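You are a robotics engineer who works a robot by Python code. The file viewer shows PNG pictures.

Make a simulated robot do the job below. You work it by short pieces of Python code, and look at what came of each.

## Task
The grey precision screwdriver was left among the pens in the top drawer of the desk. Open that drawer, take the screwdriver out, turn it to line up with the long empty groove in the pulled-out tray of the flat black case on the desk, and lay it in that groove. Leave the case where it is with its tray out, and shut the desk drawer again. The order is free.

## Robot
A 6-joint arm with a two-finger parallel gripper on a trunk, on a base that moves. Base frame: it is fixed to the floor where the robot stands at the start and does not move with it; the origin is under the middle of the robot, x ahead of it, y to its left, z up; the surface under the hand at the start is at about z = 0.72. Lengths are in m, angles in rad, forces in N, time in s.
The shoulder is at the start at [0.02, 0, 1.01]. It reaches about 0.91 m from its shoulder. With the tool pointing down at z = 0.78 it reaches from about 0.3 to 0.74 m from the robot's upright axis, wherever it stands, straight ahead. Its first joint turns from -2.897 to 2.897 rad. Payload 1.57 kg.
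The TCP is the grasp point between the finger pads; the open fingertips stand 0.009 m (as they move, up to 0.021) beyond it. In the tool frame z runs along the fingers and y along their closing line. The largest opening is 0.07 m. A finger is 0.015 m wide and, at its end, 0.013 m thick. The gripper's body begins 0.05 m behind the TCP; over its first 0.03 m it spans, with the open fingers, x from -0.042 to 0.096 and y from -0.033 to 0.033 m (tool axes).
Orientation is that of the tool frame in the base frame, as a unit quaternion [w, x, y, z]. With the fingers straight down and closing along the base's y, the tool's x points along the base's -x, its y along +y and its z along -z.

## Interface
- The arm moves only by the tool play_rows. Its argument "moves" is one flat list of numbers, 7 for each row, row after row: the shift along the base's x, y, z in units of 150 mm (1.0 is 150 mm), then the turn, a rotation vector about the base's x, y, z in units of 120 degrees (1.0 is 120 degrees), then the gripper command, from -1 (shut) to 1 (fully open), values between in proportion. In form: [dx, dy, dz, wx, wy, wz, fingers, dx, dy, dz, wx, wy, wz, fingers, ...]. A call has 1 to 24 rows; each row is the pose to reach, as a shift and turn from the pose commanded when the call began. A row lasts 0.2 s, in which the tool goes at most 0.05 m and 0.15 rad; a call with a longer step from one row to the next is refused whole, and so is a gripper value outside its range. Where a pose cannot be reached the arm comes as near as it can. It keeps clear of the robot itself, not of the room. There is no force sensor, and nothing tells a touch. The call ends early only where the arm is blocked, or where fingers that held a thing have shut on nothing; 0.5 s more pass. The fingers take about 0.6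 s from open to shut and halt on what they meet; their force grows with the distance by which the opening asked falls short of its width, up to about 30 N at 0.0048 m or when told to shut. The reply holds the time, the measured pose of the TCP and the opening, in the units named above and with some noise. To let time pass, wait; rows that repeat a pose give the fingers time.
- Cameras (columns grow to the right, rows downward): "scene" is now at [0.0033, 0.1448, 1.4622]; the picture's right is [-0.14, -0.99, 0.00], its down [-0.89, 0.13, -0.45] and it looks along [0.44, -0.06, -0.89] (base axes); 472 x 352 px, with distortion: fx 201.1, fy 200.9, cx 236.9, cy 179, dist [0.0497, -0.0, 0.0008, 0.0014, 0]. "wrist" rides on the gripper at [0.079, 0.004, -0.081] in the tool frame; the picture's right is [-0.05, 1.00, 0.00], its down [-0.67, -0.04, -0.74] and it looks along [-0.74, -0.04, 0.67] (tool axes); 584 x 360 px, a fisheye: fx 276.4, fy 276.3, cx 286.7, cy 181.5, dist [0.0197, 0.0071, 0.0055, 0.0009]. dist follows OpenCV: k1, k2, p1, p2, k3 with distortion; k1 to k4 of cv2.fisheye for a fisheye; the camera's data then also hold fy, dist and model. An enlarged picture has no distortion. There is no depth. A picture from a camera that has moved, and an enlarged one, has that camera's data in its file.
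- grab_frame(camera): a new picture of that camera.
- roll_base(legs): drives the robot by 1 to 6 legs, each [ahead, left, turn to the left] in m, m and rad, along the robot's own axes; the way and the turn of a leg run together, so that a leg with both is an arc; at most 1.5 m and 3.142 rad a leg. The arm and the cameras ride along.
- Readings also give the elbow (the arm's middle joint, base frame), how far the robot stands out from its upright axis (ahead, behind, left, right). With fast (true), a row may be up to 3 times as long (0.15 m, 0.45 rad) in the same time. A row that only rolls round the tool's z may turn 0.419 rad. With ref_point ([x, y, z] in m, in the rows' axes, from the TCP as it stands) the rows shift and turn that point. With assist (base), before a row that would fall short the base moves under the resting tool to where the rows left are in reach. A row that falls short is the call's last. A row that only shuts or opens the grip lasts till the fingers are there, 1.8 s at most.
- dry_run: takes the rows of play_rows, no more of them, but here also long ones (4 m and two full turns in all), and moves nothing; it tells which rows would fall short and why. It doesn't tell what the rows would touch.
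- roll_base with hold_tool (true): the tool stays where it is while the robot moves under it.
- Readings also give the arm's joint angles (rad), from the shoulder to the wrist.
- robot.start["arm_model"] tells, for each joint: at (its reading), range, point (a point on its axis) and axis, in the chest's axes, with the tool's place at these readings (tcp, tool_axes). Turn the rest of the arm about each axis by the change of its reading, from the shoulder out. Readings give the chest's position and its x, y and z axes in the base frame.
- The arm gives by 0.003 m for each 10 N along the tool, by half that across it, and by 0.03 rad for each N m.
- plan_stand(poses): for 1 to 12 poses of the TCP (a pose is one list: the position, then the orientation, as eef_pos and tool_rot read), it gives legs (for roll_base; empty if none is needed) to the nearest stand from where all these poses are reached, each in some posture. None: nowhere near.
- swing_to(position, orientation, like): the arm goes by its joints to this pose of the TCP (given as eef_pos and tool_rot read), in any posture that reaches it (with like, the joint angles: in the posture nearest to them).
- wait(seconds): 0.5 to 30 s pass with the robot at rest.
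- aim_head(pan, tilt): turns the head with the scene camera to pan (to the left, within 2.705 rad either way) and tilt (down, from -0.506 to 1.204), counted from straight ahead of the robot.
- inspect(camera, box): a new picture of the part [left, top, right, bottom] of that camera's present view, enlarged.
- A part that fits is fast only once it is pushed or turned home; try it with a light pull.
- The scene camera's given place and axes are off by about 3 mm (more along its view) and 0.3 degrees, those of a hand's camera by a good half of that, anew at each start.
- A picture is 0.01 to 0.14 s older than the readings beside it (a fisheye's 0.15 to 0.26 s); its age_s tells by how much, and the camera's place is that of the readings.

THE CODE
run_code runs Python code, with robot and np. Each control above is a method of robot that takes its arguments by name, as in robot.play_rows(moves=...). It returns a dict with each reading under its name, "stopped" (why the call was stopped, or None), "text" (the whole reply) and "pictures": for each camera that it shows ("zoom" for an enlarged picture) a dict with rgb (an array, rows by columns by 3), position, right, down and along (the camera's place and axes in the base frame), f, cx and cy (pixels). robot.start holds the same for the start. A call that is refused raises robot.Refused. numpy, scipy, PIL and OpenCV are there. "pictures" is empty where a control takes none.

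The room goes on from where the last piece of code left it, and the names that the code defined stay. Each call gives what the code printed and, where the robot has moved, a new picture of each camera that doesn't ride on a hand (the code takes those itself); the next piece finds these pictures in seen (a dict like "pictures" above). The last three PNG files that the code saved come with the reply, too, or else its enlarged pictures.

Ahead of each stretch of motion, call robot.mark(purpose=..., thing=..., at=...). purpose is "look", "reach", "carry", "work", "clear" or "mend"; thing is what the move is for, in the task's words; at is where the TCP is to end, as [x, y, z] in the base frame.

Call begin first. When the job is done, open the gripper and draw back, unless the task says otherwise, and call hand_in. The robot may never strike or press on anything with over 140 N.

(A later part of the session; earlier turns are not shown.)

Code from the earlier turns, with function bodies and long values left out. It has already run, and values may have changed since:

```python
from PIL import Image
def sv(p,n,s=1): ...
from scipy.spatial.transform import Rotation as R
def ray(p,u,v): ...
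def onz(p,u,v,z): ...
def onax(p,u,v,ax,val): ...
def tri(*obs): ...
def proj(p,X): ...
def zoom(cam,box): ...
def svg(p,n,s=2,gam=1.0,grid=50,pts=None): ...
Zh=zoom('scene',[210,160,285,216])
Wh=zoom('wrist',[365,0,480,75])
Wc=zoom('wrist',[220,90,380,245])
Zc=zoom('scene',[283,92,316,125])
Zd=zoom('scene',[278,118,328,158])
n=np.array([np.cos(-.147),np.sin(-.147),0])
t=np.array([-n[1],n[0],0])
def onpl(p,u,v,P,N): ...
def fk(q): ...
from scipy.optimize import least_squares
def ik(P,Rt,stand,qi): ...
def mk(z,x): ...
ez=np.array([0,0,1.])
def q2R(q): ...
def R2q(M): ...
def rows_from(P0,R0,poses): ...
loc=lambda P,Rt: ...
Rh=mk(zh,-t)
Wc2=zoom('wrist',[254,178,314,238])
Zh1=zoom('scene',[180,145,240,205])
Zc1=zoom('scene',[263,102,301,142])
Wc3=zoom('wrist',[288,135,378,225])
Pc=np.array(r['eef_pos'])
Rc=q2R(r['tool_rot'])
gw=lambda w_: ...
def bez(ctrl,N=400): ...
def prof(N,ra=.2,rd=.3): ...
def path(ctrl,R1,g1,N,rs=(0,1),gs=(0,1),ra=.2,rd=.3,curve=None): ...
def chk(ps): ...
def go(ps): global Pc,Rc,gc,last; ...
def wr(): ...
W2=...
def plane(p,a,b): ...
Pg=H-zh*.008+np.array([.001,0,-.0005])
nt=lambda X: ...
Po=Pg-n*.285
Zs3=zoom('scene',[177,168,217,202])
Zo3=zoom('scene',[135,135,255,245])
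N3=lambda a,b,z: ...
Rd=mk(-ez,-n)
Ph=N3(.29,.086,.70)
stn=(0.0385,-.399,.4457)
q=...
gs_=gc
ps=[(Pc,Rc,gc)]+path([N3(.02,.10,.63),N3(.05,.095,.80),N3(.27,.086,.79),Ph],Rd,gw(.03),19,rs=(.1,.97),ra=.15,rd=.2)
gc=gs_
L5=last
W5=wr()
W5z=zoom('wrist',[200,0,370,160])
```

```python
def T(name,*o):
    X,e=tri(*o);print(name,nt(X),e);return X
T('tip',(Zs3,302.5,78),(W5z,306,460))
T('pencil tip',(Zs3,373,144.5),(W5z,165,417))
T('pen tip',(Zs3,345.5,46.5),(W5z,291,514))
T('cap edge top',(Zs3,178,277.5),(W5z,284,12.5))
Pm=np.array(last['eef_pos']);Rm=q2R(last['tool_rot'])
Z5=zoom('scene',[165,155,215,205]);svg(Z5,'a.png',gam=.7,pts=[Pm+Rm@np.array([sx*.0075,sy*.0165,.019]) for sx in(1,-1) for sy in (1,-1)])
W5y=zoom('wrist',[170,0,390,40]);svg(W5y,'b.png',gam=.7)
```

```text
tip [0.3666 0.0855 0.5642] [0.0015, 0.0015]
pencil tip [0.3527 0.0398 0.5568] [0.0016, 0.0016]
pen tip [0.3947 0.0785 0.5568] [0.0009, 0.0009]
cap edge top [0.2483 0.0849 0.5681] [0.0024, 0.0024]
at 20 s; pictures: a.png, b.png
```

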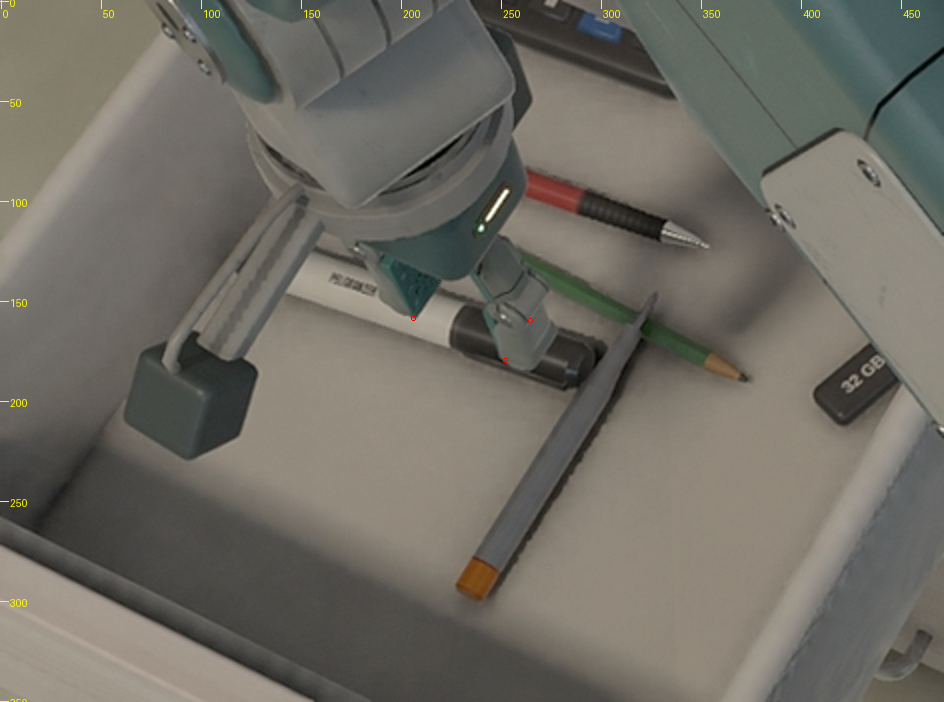

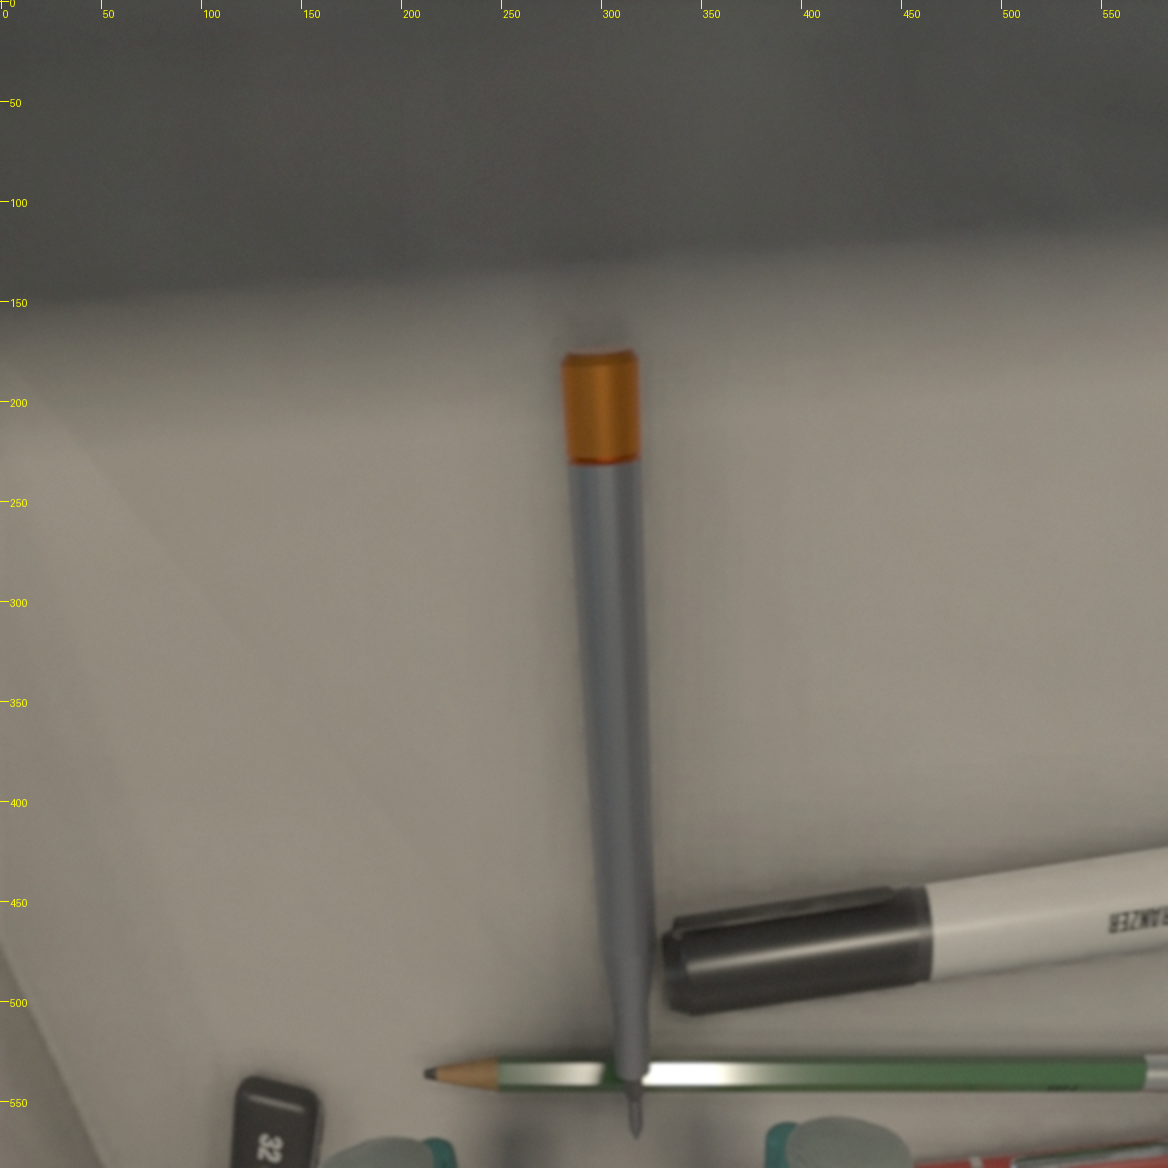

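```python
print('cube',[nt(onz(Z5,u,v,.702+.095)).round(3) for u,v in [(62,207),(95,229),(122,213),(70,177)]])
print('front inner top',nt(onz(Z5,90,311,.68)),'marker',nt(onz(W5z,332,313,.565)))
A=onz(W5y,299,175,.5595);B=onz(W5y,317.7,568.5,.5642);print(nt(A),nt(B))
Pq=N3(.299,.0845,.622)
go(path([Pq],Rd,gw(.03),6,ra=.3,rd=.5));L6=last
W6=wr();W6z=zoom('wrist',[190,20,380,210]);svg(W6z,'a.png',gam=.7)
W6y=zoom('wrist',[170,0,390,40]);svg(W6y,'b.png',gam=.7)
Pm=np.array(last['eef_pos']);Rm=q2R(last['tool_rot'])
Z6=zoom('scene',[165,155,215,205]);svg(Z6,'c.png',gam=.7)
```

```text
cube [array([0.185, 0.101, 0.797]), array([0.182, 0.079, 0.797]), array([0.196, 0.071, 0.797]), array([0.202, 0.108, 0.797])]
front inner top [0.1657 0.1121 0.68  ] marker [0.315  0.0944 0.565 ]
[0.2346 0.0855 0.5595] [0.3647 0.0847 0.5642]
time_s: 21.3
eef_pos: [0.3056, 0.039, 0.623]
tool_rot: [0.0, 0.072, 0.997, 0.002]
width: 0.0295
joint angles: [-0.602, 1.101, 0.0, 1.695, 0.01, 0.342, 1.183]
elbow: [0.2294, -0.0989, 1.1408]
joints allow a turn about the tool's z of: [1.745, -4.189]
robot x, y, heading: [0.0372, -0.3996, 0.441]
stands out: [0.49, 0.372, 0.357, 0.328]
chest position: [0.0398, -0.3988, 1.0083]
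chest axes: [[0.9023, 0.4311, -0.0014], [-0.4311, 0.9023, -0.0021], [0.0004, 0.0025, 1.0]]
head pan, tilt: [-0.141, 1.105]
aim [0.3082 0.0398 0.622 ] err [-0.0026 -0.0008  0.001 ] [ 0.004  -0.0003  0.0028]
at 21 s; pictures: scene, a.png, b.png, c.png
```

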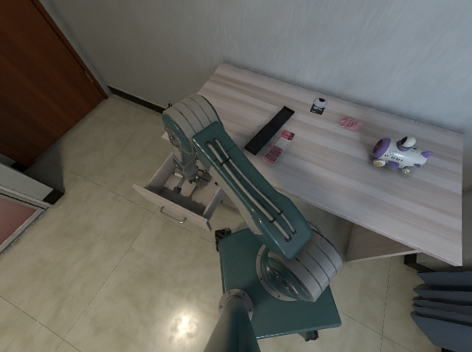

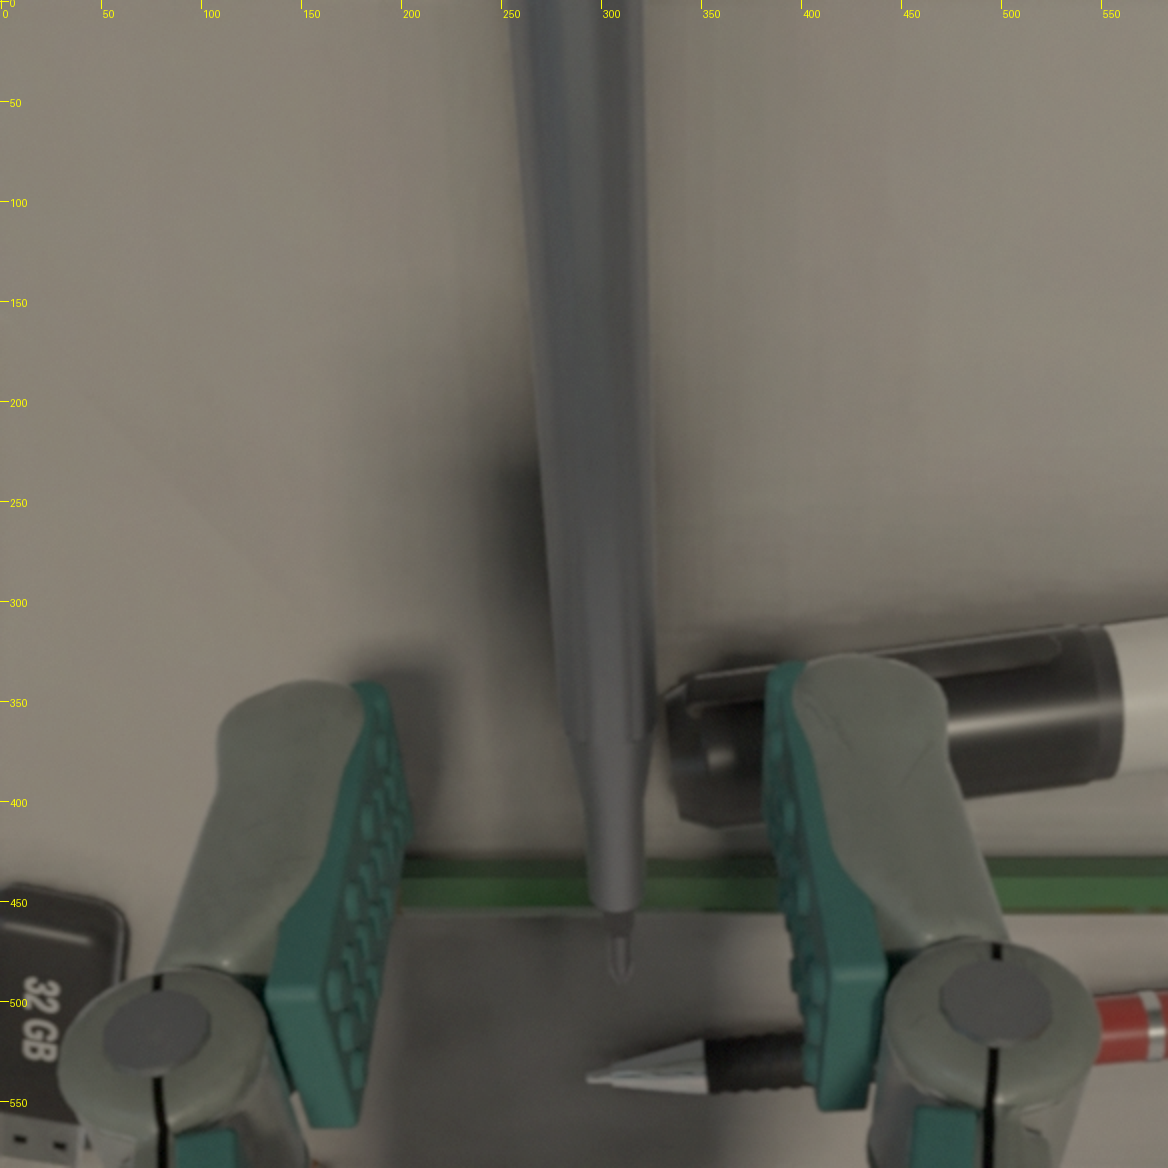

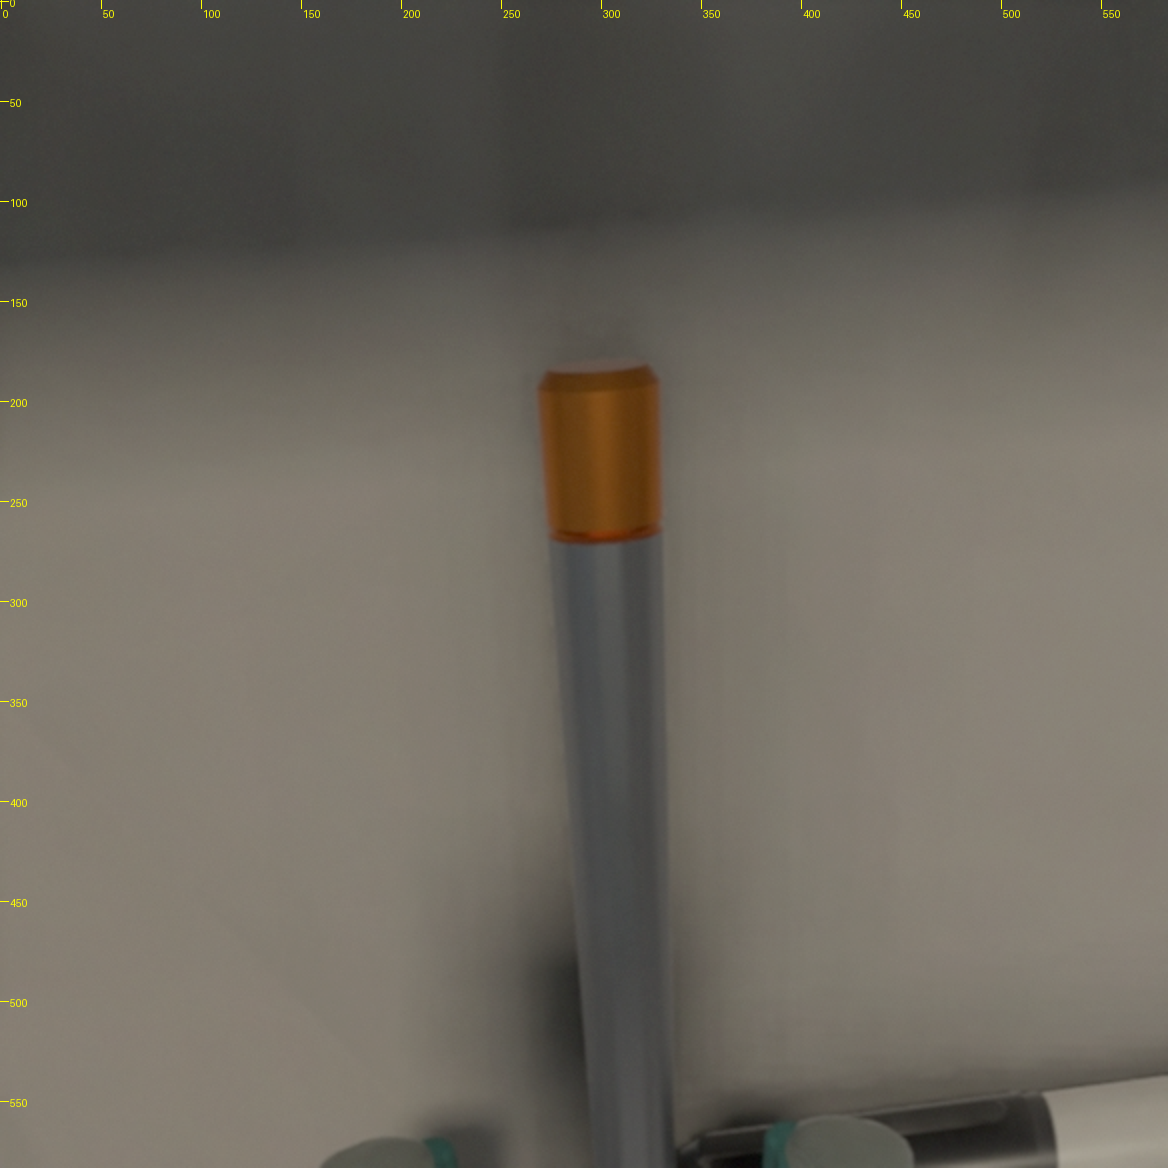

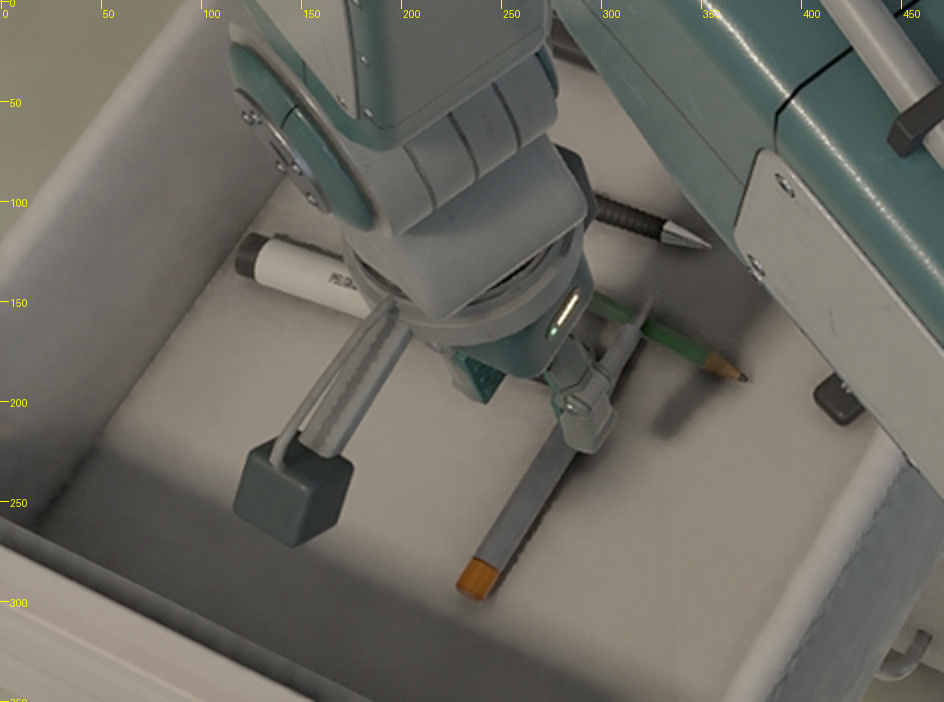

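```python
# views: name -> (pic, camera, station)
V={'Zh':(Zh,'s',0),'Zc':(Zc,'s',0),'Zd':(Zd,'s',0),'Wh':(Wh,'w',0),'Wc':(Wc,'w',0),'Wc2':(Wc2,'w',0),
   'Zh1':(Zh1,'s',1),'Zc1':(Zc1,'s',1),'Wc3':(Wc3,'w',1),'W2':(W2,'w',2),'Zs3':(Zs3,'s',4),
   'W5z':(W5z,'w',5),'W5y':(W5y,'w',5),'Z5':(Z5,'s',5),'W6z':(W6z,'w',6),'W6y':(W6y,'w',6),'Z6':(Z6,'s',6)}
TP={5:L5,6:L6}
OB={'tip':{'Zs3':(302.5,78),'W5z':(306,460),'W6z':(310.3,492),'Z5':(327.7,145.3)},
'pen':{'Zs3':(345.5,46.5),'W5z':(291.5,514),'W6z':(292.5,539.7),'Z5':(355,123)},
'pencil':{'Zs3':(373,144.5),'W5z':(165,417),'Z5':(375,190)},
'u1':{'W5z':(64.3,548),'W6z':(29.5,572.7)},'u2':{'W5z':(47.5,544),'W6z':(9.7,569.5)},
'cap':{'W5y':(299,175),'W6y':(298.5,182.3),'Zs3':(167,301)},
'hL':{'Zh':(149.5,111),'Wh':(375,415),'Zh1':(153.5,81),'W2':(271,138.5)},
'hR':{'Zh':(303,113),'Wh':(154,391),'Zh1':(273,134)},
'h2L':{'Zh':(153,218),'Wh':(217,288),'Zh1':(191.5,194.5),'W2':(443,80)},
'h2R':{'Zh':(281,219.5),'Wh':(48,269),'Zh1':(292.5,240.5)},
'd1':{'Zc':(335,284.3),'Wc':(153,370.5),'Wc2':(110.7,136),'Zc1':(255.3,248),'Wc3':(285.5,207.5)},
'd6':{'Zc':(396.5,288),'Wc':(102,365),'Zc1':(303.5,268.7),'Wc3':(208.5,165.7)},
'dk':{'Zd':(374,79),'Wc':(71,301),'Zc1':(301.5,344.3),'Wc3':(262,21.8)},
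'divfar':{'Zc':(222.5,74),'Wc2':(226.5,448),'Zc1':(275,62),'Wc3':(129.5,490.5)},
}
OT={'jR':{'W6z':(78.3,513),'Z6':(286.5,202.5),'Z5':(252.5,157.5)},'jL':{'W6z':(497.5,501.3)}}
def corr(p,cam,stn_,prm):
    q=dict(p);M=np.stack([p['right'],p['down'],p['along']],1);e=prm[cam]
    o=np.array(p['position'])+M@e[:3];M=M@R.from_rotvec(e[3:]).as_matrix()
    k=(cam,stn_)
    if k in prm: o=o+prm[k][:3];M=R.from_rotvec(prm[k][3:]).as_matrix()@M
    if stn_==0:
        Rz=R.from_euler('z',prm['b'][2]).as_matrix();o=Rz@o+np.r_[prm['b'][:2],0];M=Rz@M
    q['position']=o;q['right'],q['down'],q['along']=M.T;return q
def BA(verbose=True):
    keys=['s','w','b']+sorted({(c,s) for _,c,s in V.values()})
    sg={'s':np.r_[.003,.003,.005,[.005]*3],'w':np.r_[.0015,.0015,.0025,[.003]*3],'b':np.r_[.003,.003,.004]}
    for k in keys[3:]: sg[k]=np.r_[[.0003]*3,[.0006]*3]
    X0={k:tri(*[(V[v][0],*uv) for v,uv in o.items()])[0] for k,o in OB.items()}
    x0=np.r_[np.zeros(sum(len(sg[k]) for k in keys)),np.concatenate(list(X0.values())),[.01,-.03,-.01]]
    def un(x):
        prm={};i=0
        for k in keys: prm[k]=x[i:i+len(sg[k])]*sg[k];i+=len(sg[k])
        npz=i;X={}
        for k in OB: X[k]=x[i:i+3];i+=3
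        return prm,X,x[i:i+3],npz
    def f(x,show=False):
        prm,X,J,npz=un(x);C={v:corr(*V[v],prm) for v in V};res=[x[:npz]]
        for k,o in OB.items():
            for v,uv in o.items():
                e=proj(C[v],X[k])[0]-uv;res.append(e/.7)
                if show and np.abs(e).max()>1.2: print('res',k,v,e)
        for k,o in OT.items():
            for v,uv in o.items():
                L=TP[V[v][2]];Y=np.array(L['eef_pos'])+q2R(L['tool_rot'])@(J*([1,1,1] if k=='jR' else [1,-1,1]))
                e=proj(C[v],Y)[0]-uv;res.append(e/1.)
                if show: print('res',k,v,e)
        return np.concatenate(res)
    s=least_squares(f,x0,loss='soft_l1',f_scale=2,x_scale='jac');f(s.x,verbose)
    prm,X,J,npz=un(s.x);sd=np.sqrt(np.diag(np.linalg.inv(s.jac.T@s.jac)))
    if verbose:
        print(prm['s'],prm['w'],prm['b'],'J',J,sd[-3:])
        for i,k in enumerate(X): print(k,X[k],nt(X[k]),sd[npz+3*i:npz+3*i+3])
    return prm,X
prm,XX=BA()
C=lambda v:corr(*V[v],prm)
Pm=np.array(L6['eef_pos']);Rm=q2R(L6['tool_rot'])
for u,v,xx in [(190,342,.0075),(387,332,.0075),(207,412,-.0075),(381,403,-.0075)]:
    X=onpl(C('W6z'),u,v,Pm+Rm[:,0]*xx,Rm[:,0]);print('tip',Rm.T@(X-Pm))
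X,e=tri((C('W6z'),385,334),(C('Z6'),243,201));print(Rm.T@(X-Pm),e)
print('dia',np.linalg.norm(onz(C('W6z'),263,170,.561)-onz(C('W6z'),324.5,168,.561)))
```

```text
res pen Zs3 [-1.5537 -0.4269]
res pen W5z [-0.2811  1.4167]
res pen W6z [-0.2718 -1.2415]
res jR W6z [0.0394 1.7409]
res jR Z6 [0.3644 0.7937]
res jR Z5 [-0.1238 -0.1136]
res jL W6z [-0.1314 -1.4814]
[ 0.0015  0.0003 -0.0117  0.0005 -0.0001 -0.0064] [-0.0011  0.0009  0.0029 -0.0032  0.0021  0.0014] [ 0.0005 -0.0002  0.0014] J [ 0.0099 -0.0258 -0.0213] [0.0011 0.0003 0.0017]
tip [0.372  0.0303 0.5714] [0.3636 0.0845 0.5714] [0.0011 0.0002 0.0017]
pen [0.3983 0.0199 0.5651] [0.3911 0.078  0.5651] [0.0011 0.0003 0.0018]
pencil [ 0.3538 -0.0121  0.5607] [0.3518 0.0398 0.5607] [0.0011 0.0003 0.0018]
u1 [ 0.3924 -0.0617  0.57  ] [ 0.3972 -0.0035  0.57  ] [0.0017 0.001  0.0022]
u2 [ 0.389  -0.0664  0.5705] [ 0.3946 -0.0087  0.5705] [0.0017 0.001  0.0022]
cap [0.2474 0.0494 0.5629] [0.2375 0.0851 0.5629] [0.0011 0.0002 0.002 ]
hL [0.4462 0.0965 0.5875] [0.4272 0.1608 0.5875] [0.0011 0.001  0.0009]
hR [ 0.4282 -0.0228  0.5877] [0.4269 0.0401 0.5877] [0.0011 0.0009 0.0015]
h2L [0.4451 0.0957 0.3672] [0.4262 0.1599 0.3672] [0.0013 0.0011 0.002 ]
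h2R [ 0.4279 -0.0236  0.3665] [0.4267 0.0394 0.3665] [0.0013 0.001  0.0022]
d1 [ 0.6436 -0.2952  0.7277] [ 0.6799 -0.1977  0.7277] [0.0013 0.0009 0.0015]
d6 [ 0.6377 -0.3222  0.7277] [ 0.6781 -0.2254  0.7277] [0.0013 0.0009 0.0015]
dk [ 0.5921 -0.3311  0.7234] [ 0.6342 -0.2408  0.7234] [0.0012 0.0009 0.0015]
divfar [ 0.776  -0.2783  0.7312] [ 0.8083 -0.1616  0.7312] [0.0017 0.0011 0.0016]
tip [ 0.0075 -0.016   0.0171]
tip [0.0075 0.0157 0.0174]
tip [-0.0075 -0.0155  0.0171]
tip [-0.0075  0.0152  0.0176]
[0.0103 0.0149 0.0129] [0.0, 0.0]
dia 0.011960598509588197
at 21 s; pictures: none, as the robot has not moved
```

```python
Pq=N3(.2995,.0858,.582)
go(path([Pq],Rd,gw(.03),5,ra=.3,rd=.6));L7=last
W7z=zoom('wrist',[190,50,380,240]);svg(W7z,'a.png',gam=.7)
W7y=zoom('wrist',[170,0,390,40]);svg(W7y,'b.png',gam=.7)
Z7=zoom('scene',[178,165,212,199]);svg(Z7,'c.png',gam=.7)
```

```text
time_s: 22.5
eef_pos: [0.3071, 0.0404, 0.5835]
tool_rot: [0.0, 0.072, 0.997, 0.002]
width: 0.0295
joint angles: [-0.602, 1.203, 0.0, 1.625, 0.012, 0.311, 1.182]
elbow: [0.2359, -0.0911, 1.1064]
joints allow a turn about the tool's z of: [1.745, -4.189]
robot x, y, heading: [0.0371, -0.3996, 0.441]
stands out: [0.49, 0.372, 0.358, 0.328]
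chest position: [0.0398, -0.3988, 1.0083]
chest axes: [[0.9023, 0.4311, -0.0014], [-0.4311, 0.9023, -0.0021], [0.0004, 0.0025, 1.0]]
head pan, tilt: [-0.141, 1.105]
aim [0.3088 0.041  0.582 ] err [-0.0017 -0.0006  0.0015] [ 0.004  -0.0003  0.0028]
at 22 s; pictures: scene, a.png, b.png, c.png
```

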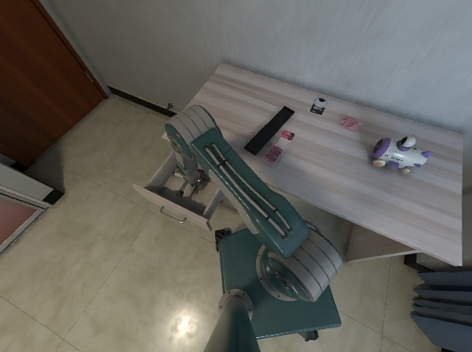

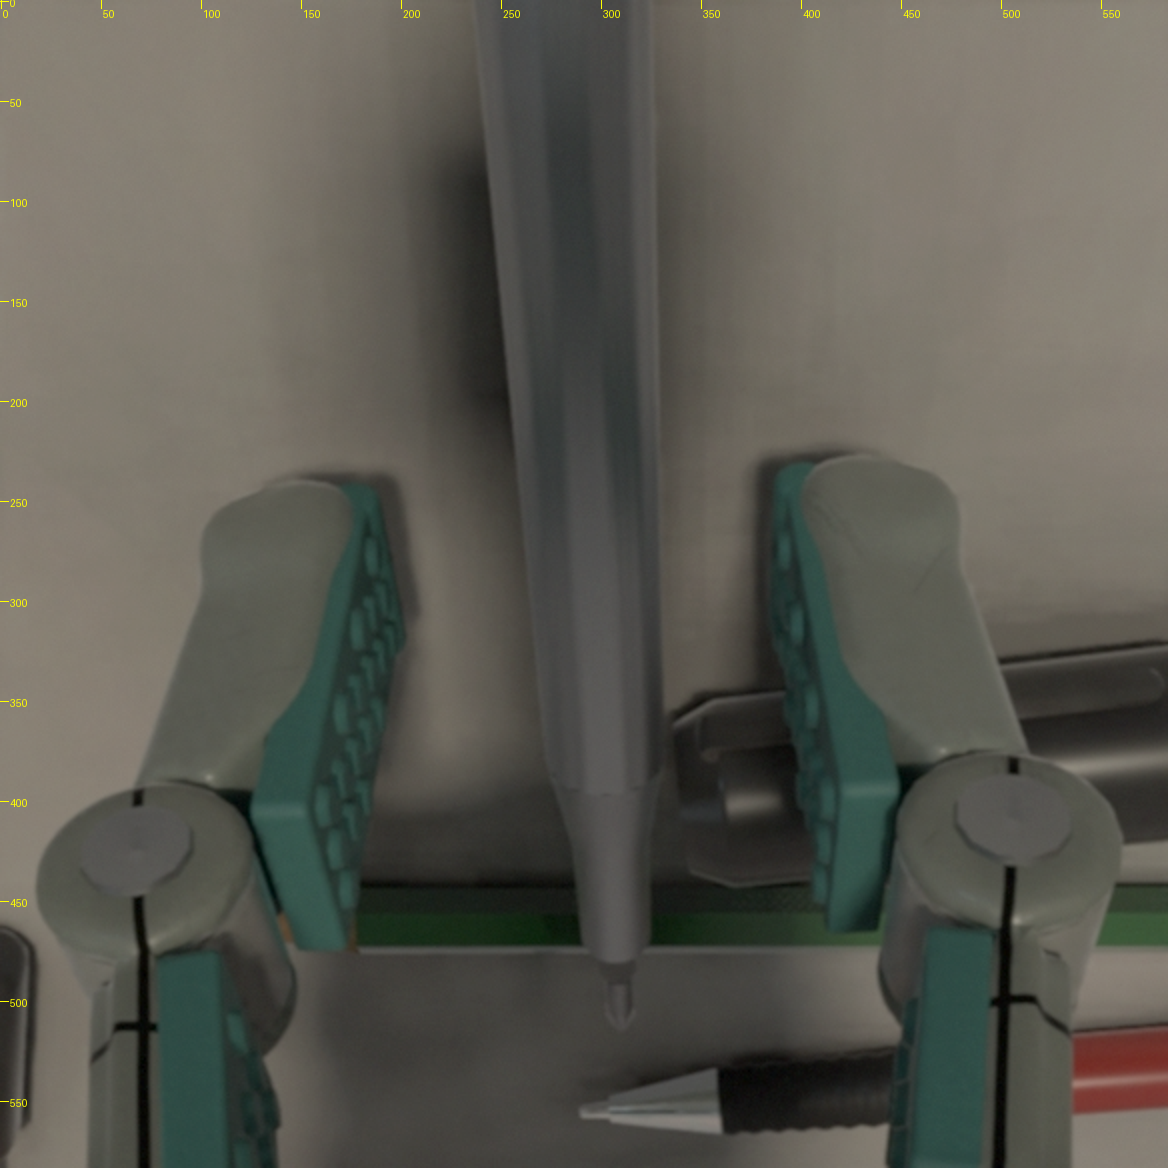

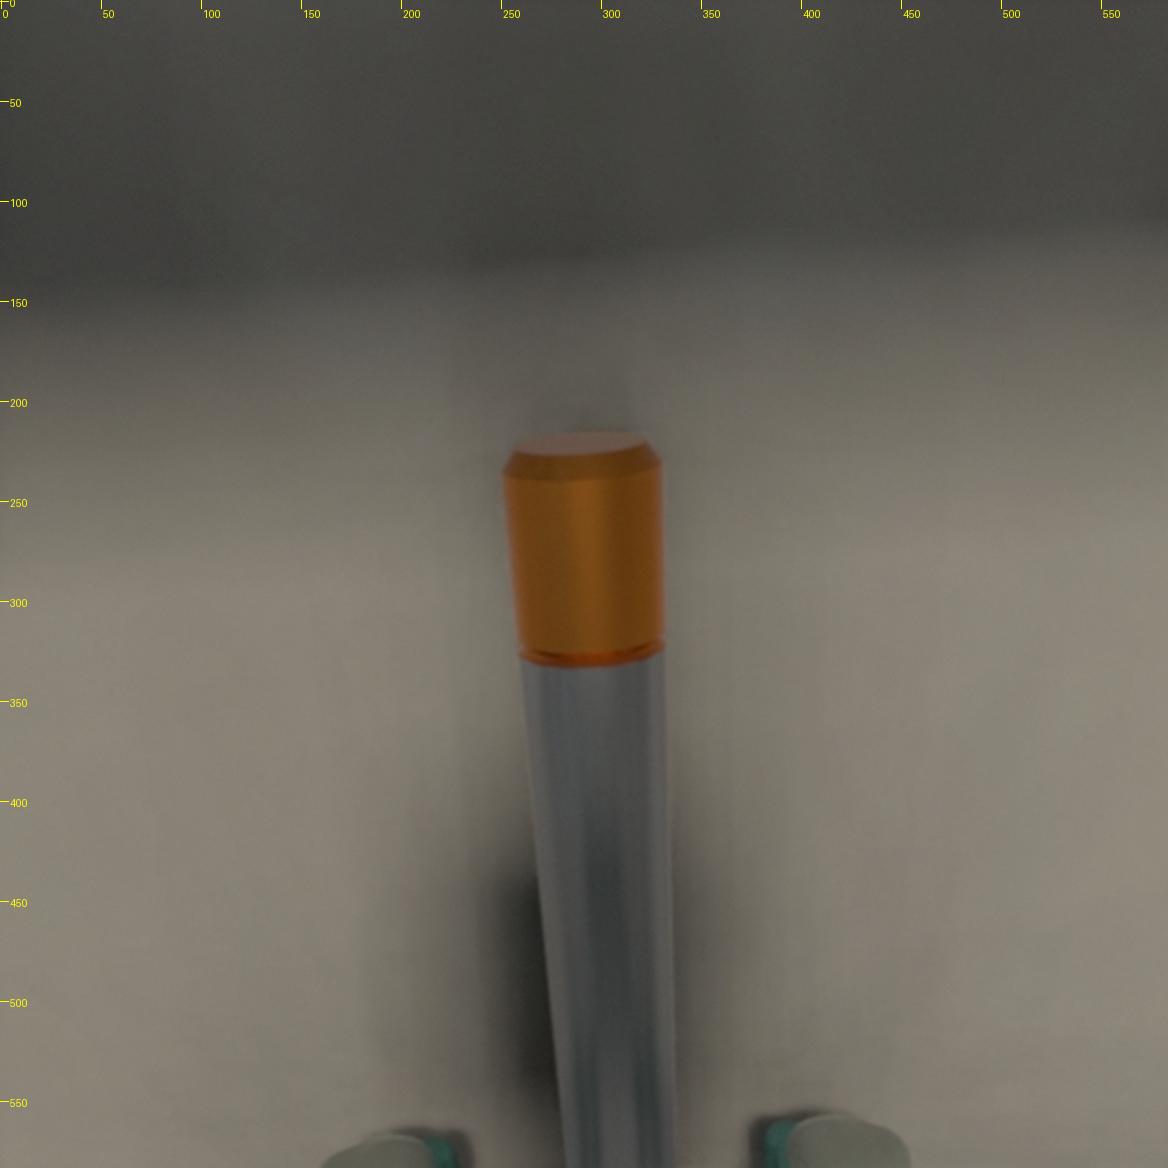

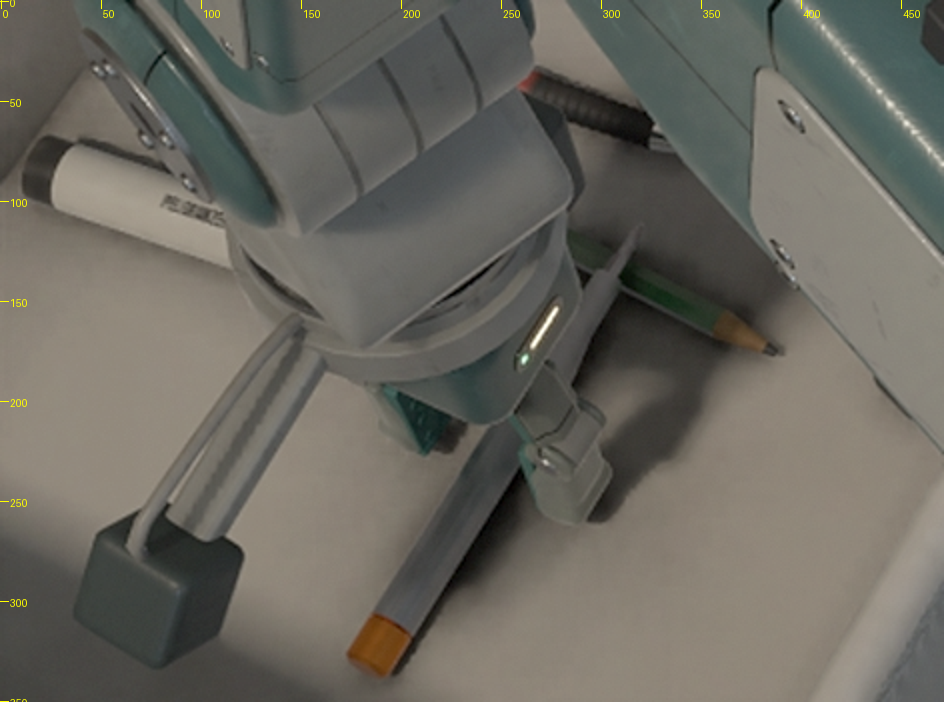

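```python
V.update({'W7z':(W7z,'w',7),'W7y':(W7y,'w',7),'Z7':(Z7,'s',7)});TP[7]=L7
OB['tip']['W7z']=(310,516);OB['pen']['W7z']=(289,556.5);OB['cap']['W7y']=(290.3,221.3);OB['pencil']['Z7']=(392,176.5)
OT['jR']['Z7']=(273.5,229)
OB['capedge']={'W5y':(302,232),'W6y':(303,271),'W7y':(296,333)}
prm,XX=BA()
print(Z7['f'],Zs3['f'])
def crop(p,box,n_,s=6,gam=.6):
    a=(np.asarray(p['rgb'])/255.)**gam*255
    im=Image.fromarray(a.astype(np.uint8)).crop(box);im=im.resize((im.width*s,im.height*s),Image.BICUBIC);im.save(n_)
crop(Z7,(180,180,340,290),'a.png');crop(Zs3,(250,50,410,160),'b.png')
Pm=np.array(L7['eef_pos']);Rm=q2R(L7['tool_rot'])
for u,v,xx in [(185,243,.0075),(391,232,.0075),(203,318,-.0075),(385,308,-.0075)]:
    X=onpl(C('W7z'),u,v,Pm+Rm[:,0]*xx,Rm[:,0]);print('tip',Rm.T@(X-Pm),X[2])
```

```text
res pen W6z [ 0.142  -1.8903]
res jR W6z [0.272  1.6296]
res jR Z6 [0.327  0.9061]
res jR Z5 [-0.476   0.2848]
res jR Z7 [0.6511 1.1057]
res jL W6z [-0.114  -0.9595]
[ 0.0012  0.0016 -0.0136  0.0011  0.0009 -0.0069] [-0.0009  0.0007  0.001  -0.0041  0.001   0.0001] [ 0.0006 -0.0004  0.0009] J [ 0.0102 -0.026  -0.0198] [0.001  0.0002 0.0016]
tip [0.3731 0.0301 0.5684] [0.3647 0.0845 0.5684] [0.001  0.0002 0.0017]
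pen [0.3994 0.0197 0.5624] [0.3922 0.078  0.5624] [0.0011 0.0003 0.0017]
pencil [ 0.3541 -0.0128  0.5589] [0.3521 0.0392 0.5589] [0.001  0.0003 0.0017]
u1 [ 0.3942 -0.0636  0.5671] [ 0.3993 -0.0051  0.5671] [0.0017 0.0011 0.0023]
u2 [ 0.3908 -0.0684  0.5676] [ 0.3966 -0.0104  0.5676] [0.0017 0.0011 0.0023]
cap [0.2466 0.0494 0.5615] [0.2368 0.085  0.5615] [0.001  0.0002 0.0019]
hL [0.4454 0.0957 0.5879] [0.4265 0.1599 0.5879] [0.001  0.001  0.0009]
hR [ 0.4273 -0.0237  0.5883] [0.4262 0.0391 0.5883] [0.0011 0.0009 0.0015]
h2L [0.4445 0.0948 0.3671] [0.4258 0.1588 0.3671] [0.0013 0.0011 0.002 ]
h2R [ 0.4272 -0.0247  0.3667] [0.4262 0.0381 0.3667] [0.0012 0.001  0.0022]
d1 [ 0.6425 -0.2961  0.7292] [ 0.6789 -0.1988  0.7292] [0.0013 0.0009 0.0014]
d6 [ 0.6365 -0.3231  0.7293] [ 0.677  -0.2264  0.7293] [0.0013 0.0009 0.0014]
dk [ 0.5909 -0.332   0.7249] [ 0.6332 -0.2419  0.7249] [0.0012 0.0008 0.0014]
divfar [ 0.7747 -0.2792  0.7328] [ 0.8073 -0.1627  0.7328] [0.0017 0.001  0.0015]
capedge [0.2579 0.0479 0.5694] [0.2481 0.0851 0.5694] [0.0011 0.0002 0.0024]
2074.7 2074.7
tip [ 0.0075 -0.0175  0.0176] 0.5658339682307298
tip [0.0075 0.015  0.0182] 0.5653964757771723
tip [-0.0075 -0.0167  0.0168] 0.5666438627165612
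tip [-0.0075  0.0145  0.0175] 0.5660198150555054
at 22 s; pictures: a.png, b.png
```

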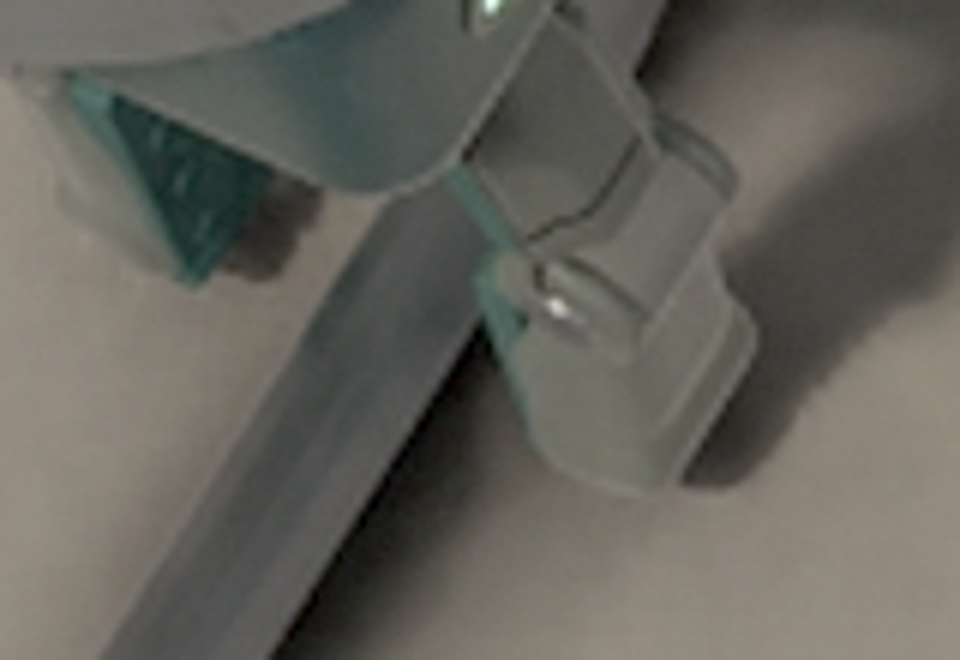

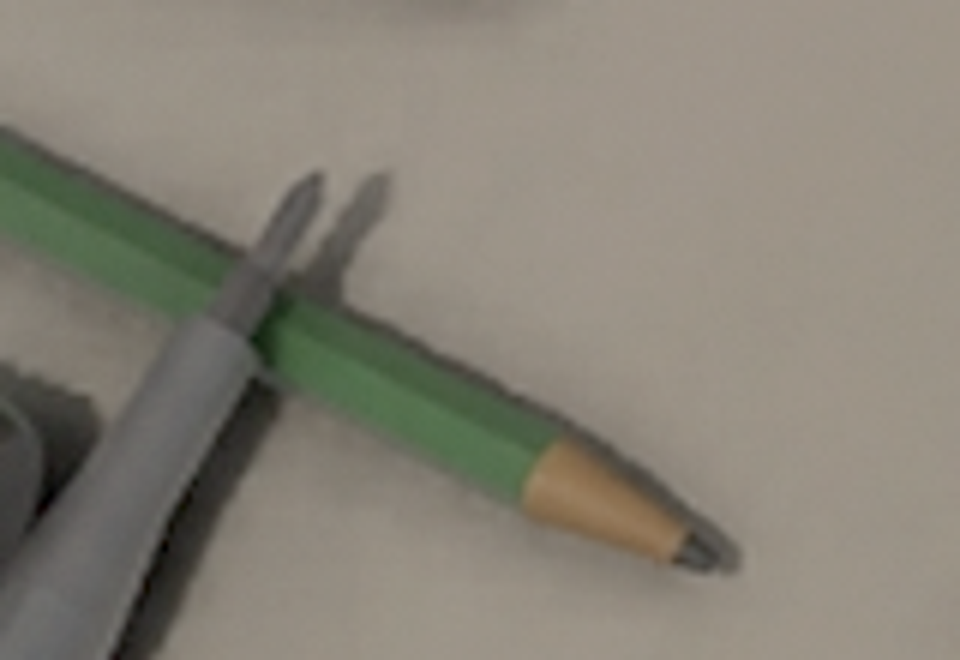

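```python
Pq=N3(.2995,.0858,.5773)
go([(Pq,Rd,gw(.03)),(Pq,Rd,gw(.022)),(Pq,Rd,-1)]);L8=last
W8z=zoom('wrist',[190,50,380,240]);svg(W8z,'a.png',gam=.7)
W8y=zoom('wrist',[170,0,390,40])
Z8=zoom('scene',[178,165,212,199]);svg(Z8,'c.png',gam=.7)
```

```text
time_s: 23.5
eef_pos: [0.3072, 0.0401, 0.5774]
tool_rot: [-0.001, 0.074, 0.997, 0.0]
width: 0.0114
joint angles: [-0.602, 1.215, 0.0, 1.614, 0.009, 0.311, 1.183]
elbow: [0.2371, -0.0897, 1.0988]
joints allow a turn about the tool's z of: [1.745, -4.189]
robot x, y, heading: [0.0372, -0.3996, 0.441]
stands out: [0.491, 0.372, 0.358, 0.328]
chest position: [0.0398, -0.3988, 1.0083]
chest axes: [[0.9023, 0.4311, -0.0014], [-0.4311, 0.9023, -0.0021], [0.0004, 0.0025, 1.0]]
head pan, tilt: [-0.141, 1.105]
aim [0.3088 0.041  0.5773] err [-0.0016 -0.0009  0.0001] [ 0.0001  0.002  -0.0012]
at 24 s; pictures: scene, a.png, c.png
```

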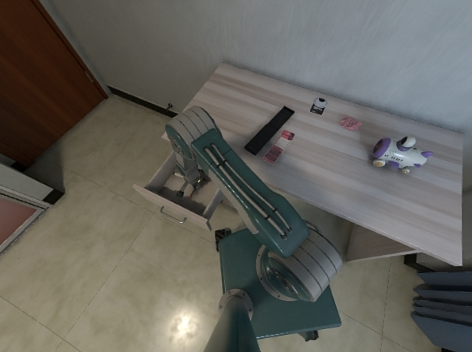

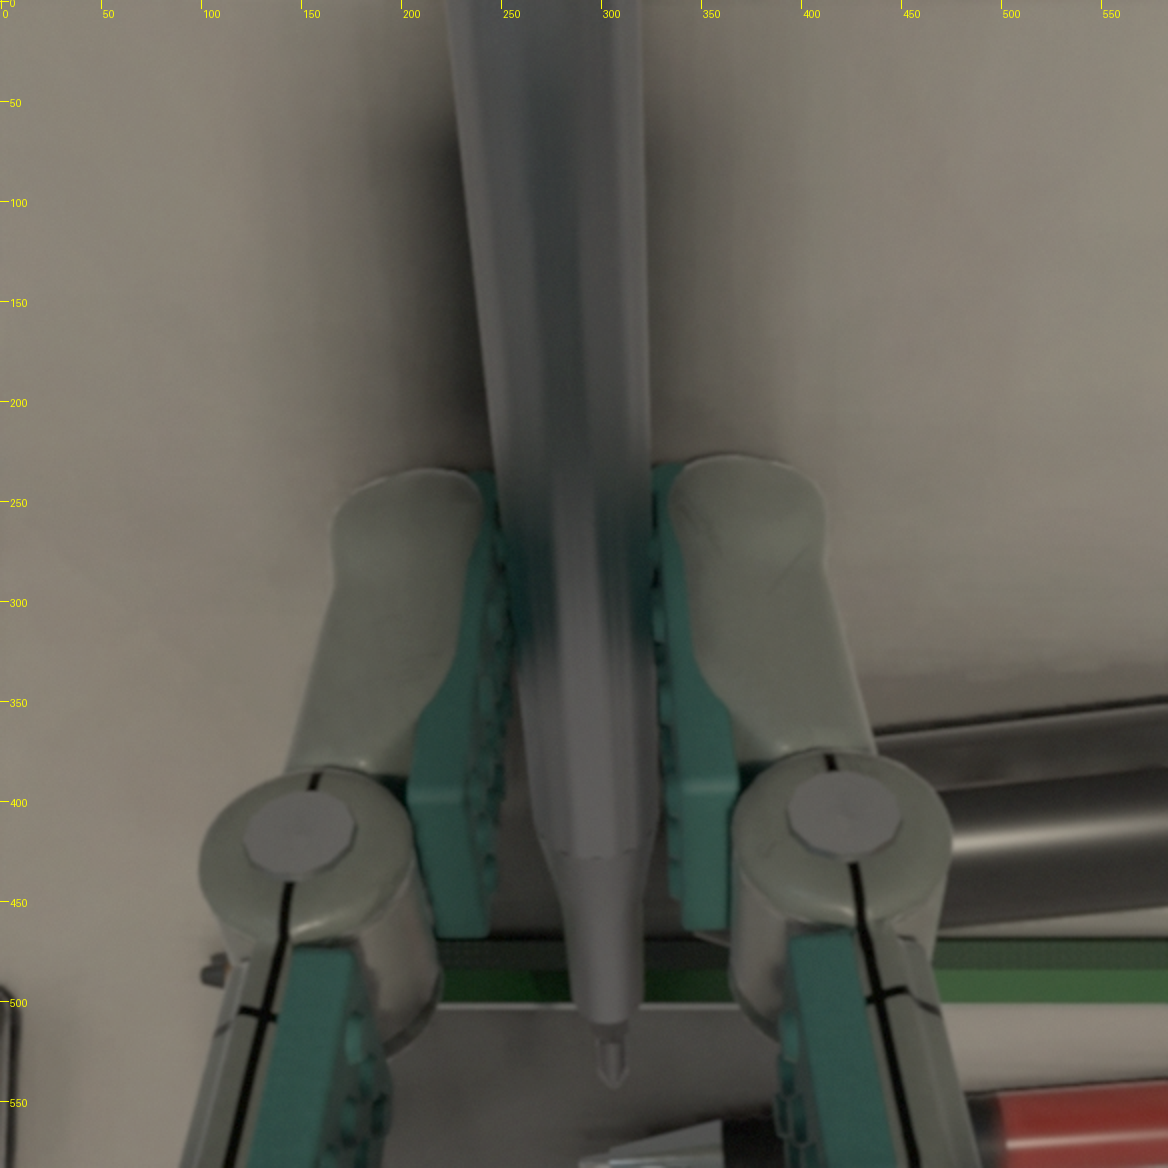

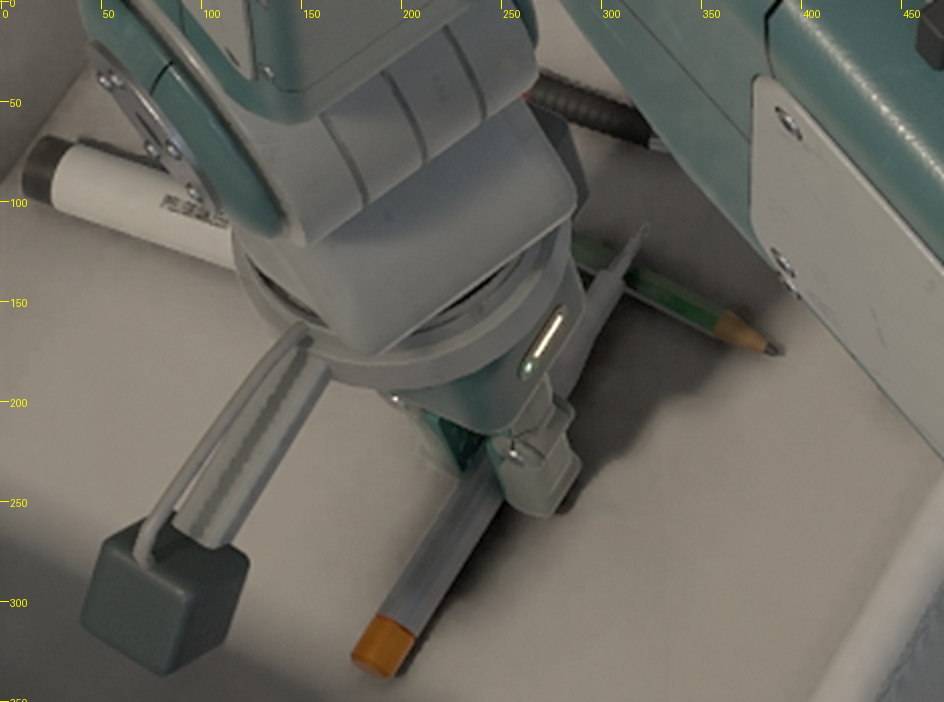

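```python
def TC(name,**o):
    X,e=tri(*[(C(v),*uv) for v,uv in o.items()]);print(name,X,e);return X
wl=TC('wall far',Zc=(181,64),Zc1=(245,43),Wc3=(170,521),Wc2=(296,466))
fl=TC('floor far',Zc=(183,76),Zc1=(247,54),Wc3=(167,501),Wc2=(291,442))
TC('cap L',Zc=(183,51),Zc1=(250,32),Wc3=(168,537),Wc2=(294,486))
dv=XX['divfar'];zt=.7328
for v,a,b in [('Zc',(222.5,74),(191,289)),('Zc1',(275,62),(134,212)),('Wc2',(226.5,448),(396,147)),('Wc3',(129.5,490.5),(503,281)),('Zc',(181,64),(146.5,283)),('Zc1',(245,43),(100,193)),('Wc2',(296,466),(480,164))]:
    A=onz(C(v),*a,zt);B=onz(C(v),*b,zt);print(v,A,B,np.arctan2(*(A-B)[[1,0]]))
for v,uv in [('Zc',(168,288)),('Zc1',(118,203)),('Wc2',(440,155)),('Wc3',(525,297))]:
    print('sleeve edge',onz(C(v),*uv,.738),onz(C(v),*uv,.740))
Pm=np.array(L8['eef_pos']);Rm=q2R(L8['tool_rot'])
tipT=Rm.T@(XX['tip']-Pm);capT=Rm.T@(XX['cap']-Pm);print(tipT,capT)
```

```text
wall far [ 0.7824 -0.2602  0.7345] [0.0002, 0.0004, 0.0005, 0.0001]
floor far [ 0.7805 -0.2622  0.7284] [0.0003, 0.0006, 0.0003, 0.0009]
cap L [ 0.7848 -0.2607  0.7399] [0.0001, 0.0004, 0.0003, 0.0004]
Zc [ 0.7749 -0.2792  0.7328] [ 0.6452 -0.2287  0.7328] -0.3712244661970363
Zc1 [ 0.7747 -0.2791  0.7328] [ 0.6436 -0.2287  0.7328] -0.36696545943763836
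Wc2 [ 0.7746 -0.2792  0.7328] [ 0.6455 -0.2287  0.7328] -0.3733071193229994
Wc3 [ 0.7748 -0.2792  0.7328] [ 0.6416 -0.2261  0.7328] -0.3792059671759487
Zc [ 0.7841 -0.2612  0.7328] [ 0.6513 -0.2097  0.7328] -0.37021217055274114
Zc1 [ 0.7839 -0.2599  0.7328] [ 0.6508 -0.2081  0.7328] -0.3713922535991653
Wc2 [ 0.785  -0.2603  0.7328] [ 0.6528 -0.2089  0.7328] -0.3709167685648691
sleeve edge [ 0.6426 -0.216   0.738 ] [ 0.6408 -0.215   0.74  ]
sleeve edge [ 0.6423 -0.2194  0.738 ] [ 0.6405 -0.2196  0.74  ]
sleeve edge [ 0.6427 -0.2185  0.738 ] [ 0.6403 -0.2186  0.74  ]
sleeve edge [ 0.6405 -0.2207  0.738 ] [ 0.6388 -0.2225  0.74  ]
[-0.0667 -0.0001  0.0088] [0.0612 0.0002 0.016 ]
at 24 s; pictures: none, as the robot has not moved
```

```python
ga=-.371;gd=np.array([np.cos(ga),np.sin(ga),0]);gl=np.array([-gd[1],gd[0],0]);Rg=mk(-ez,-gd)
G=np.array([.710,-.243,.7335]);Ppl=G-gd*.003+ez*.021
Phv=Ppl+ez*.04
ps=path([Pc+ez*.2,N3(.28,.08,.90),Phv-gd*.10+gl*.05+ez*.07,Phv],Rg,-1,22,rs=(.3,.9),ra=.3,rd=.3)
print(chk(ps))
for p,rm,g in ps: print(nt(p).round(3),nt(p+rm@tipT).round(3))
dr=robot.dry_run(moves=rows_from(Pc,Rc,ps))['text'];print(dr)
ok=all(((p+rm@tipT)@n<.385) or (p+rm@tipT)[2]>.745 for p,rm,g in ps);print(ok)
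if dr.startswith('every') and ok:
    robot.mark(purpose='carry',thing='grey precision screwdriver',at=[float(x) for x in Ppl])
    go(ps);L9=last
    W9z=zoom('wrist',[190,50,380,240]);svg(W9z,'a.png',gam=.5)
    W9y=zoom('wrist',[170,0,390,40]);svg(W9y,'b.png',gam=.5)
    Z9=zoom('scene',[258,92,306,142]);svg(Z9,'c.png',gam=.5)
```

```text
(np.float64(0.0448), 0.0242)
[0.299 0.086 0.581] [0.366 0.086 0.572]
[0.299 0.086 0.591] [0.366 0.086 0.582]
[0.299 0.086 0.608] [0.366 0.086 0.599]
[0.299 0.085 0.632] [0.366 0.085 0.623]
[0.3   0.085 0.662] [0.367 0.085 0.653]
[0.303 0.082 0.699] [0.37  0.082 0.69 ]
[0.313 0.077 0.741] [0.379 0.077 0.733]
[0.332 0.067 0.78 ] [0.398 0.067 0.772]
[0.361 0.053 0.811] [0.428 0.051 0.802]
[0.398 0.036 0.83 ] [0.464 0.033 0.822]
[0.437 0.018 0.842] [0.503 0.013 0.833]
[ 0.477 -0.     0.848] [ 0.544 -0.007  0.839]
[ 0.518 -0.019  0.849] [ 0.584 -0.028  0.84 ]
[ 0.558 -0.038  0.847] [ 0.624 -0.048  0.838]
[ 0.598 -0.058  0.842] [ 0.664 -0.069  0.833]
[ 0.637 -0.077  0.835] [ 0.702 -0.09   0.826]
[ 0.669 -0.094  0.826] [ 0.734 -0.108  0.817]
[ 0.694 -0.108  0.817] [ 0.759 -0.123  0.808]
[ 0.713 -0.12   0.808] [ 0.778 -0.135  0.8  ]
[ 0.726 -0.129  0.801] [ 0.791 -0.143  0.792]
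[ 0.733 -0.134  0.796] [ 0.798 -0.149  0.787]
[ 0.735 -0.136  0.795] [ 0.8   -0.151  0.786]
every row is in reach
True
time_s: 28.6
eef_pos: [0.7059, -0.241, 0.7955]
tool_rot: [-0.001, 0.182, 0.983, 0.001]
width: 0.0114
joint angles: [0.216, 1.093, 0.0, 1.026, 0.003, 1.021, 0.595]
elbow: [0.3903, -0.3181, 1.1396]
joints allow a turn about the tool's z of: [2.269, -3.491]
robot x, y, heading: [0.0372, -0.3996, 0.441]
stands out: [0.722, 0.37, 0.334, 0.329]
chest position: [0.042, -0.4019, 1.0091]
chest axes: [[0.9023, 0.4311, -0.0019], [-0.4311, 0.9023, -0.0001], [0.0017, 0.0009, 1.0]]
head pan, tilt: [-0.141, 1.105]
aim [ 0.7072 -0.2419  0.7945] err [-0.0013  0.0009  0.001 ] [0.0023 0.0016 0.0049]
at 29 s; pictures: scene, a.png, b.png, c.png
```

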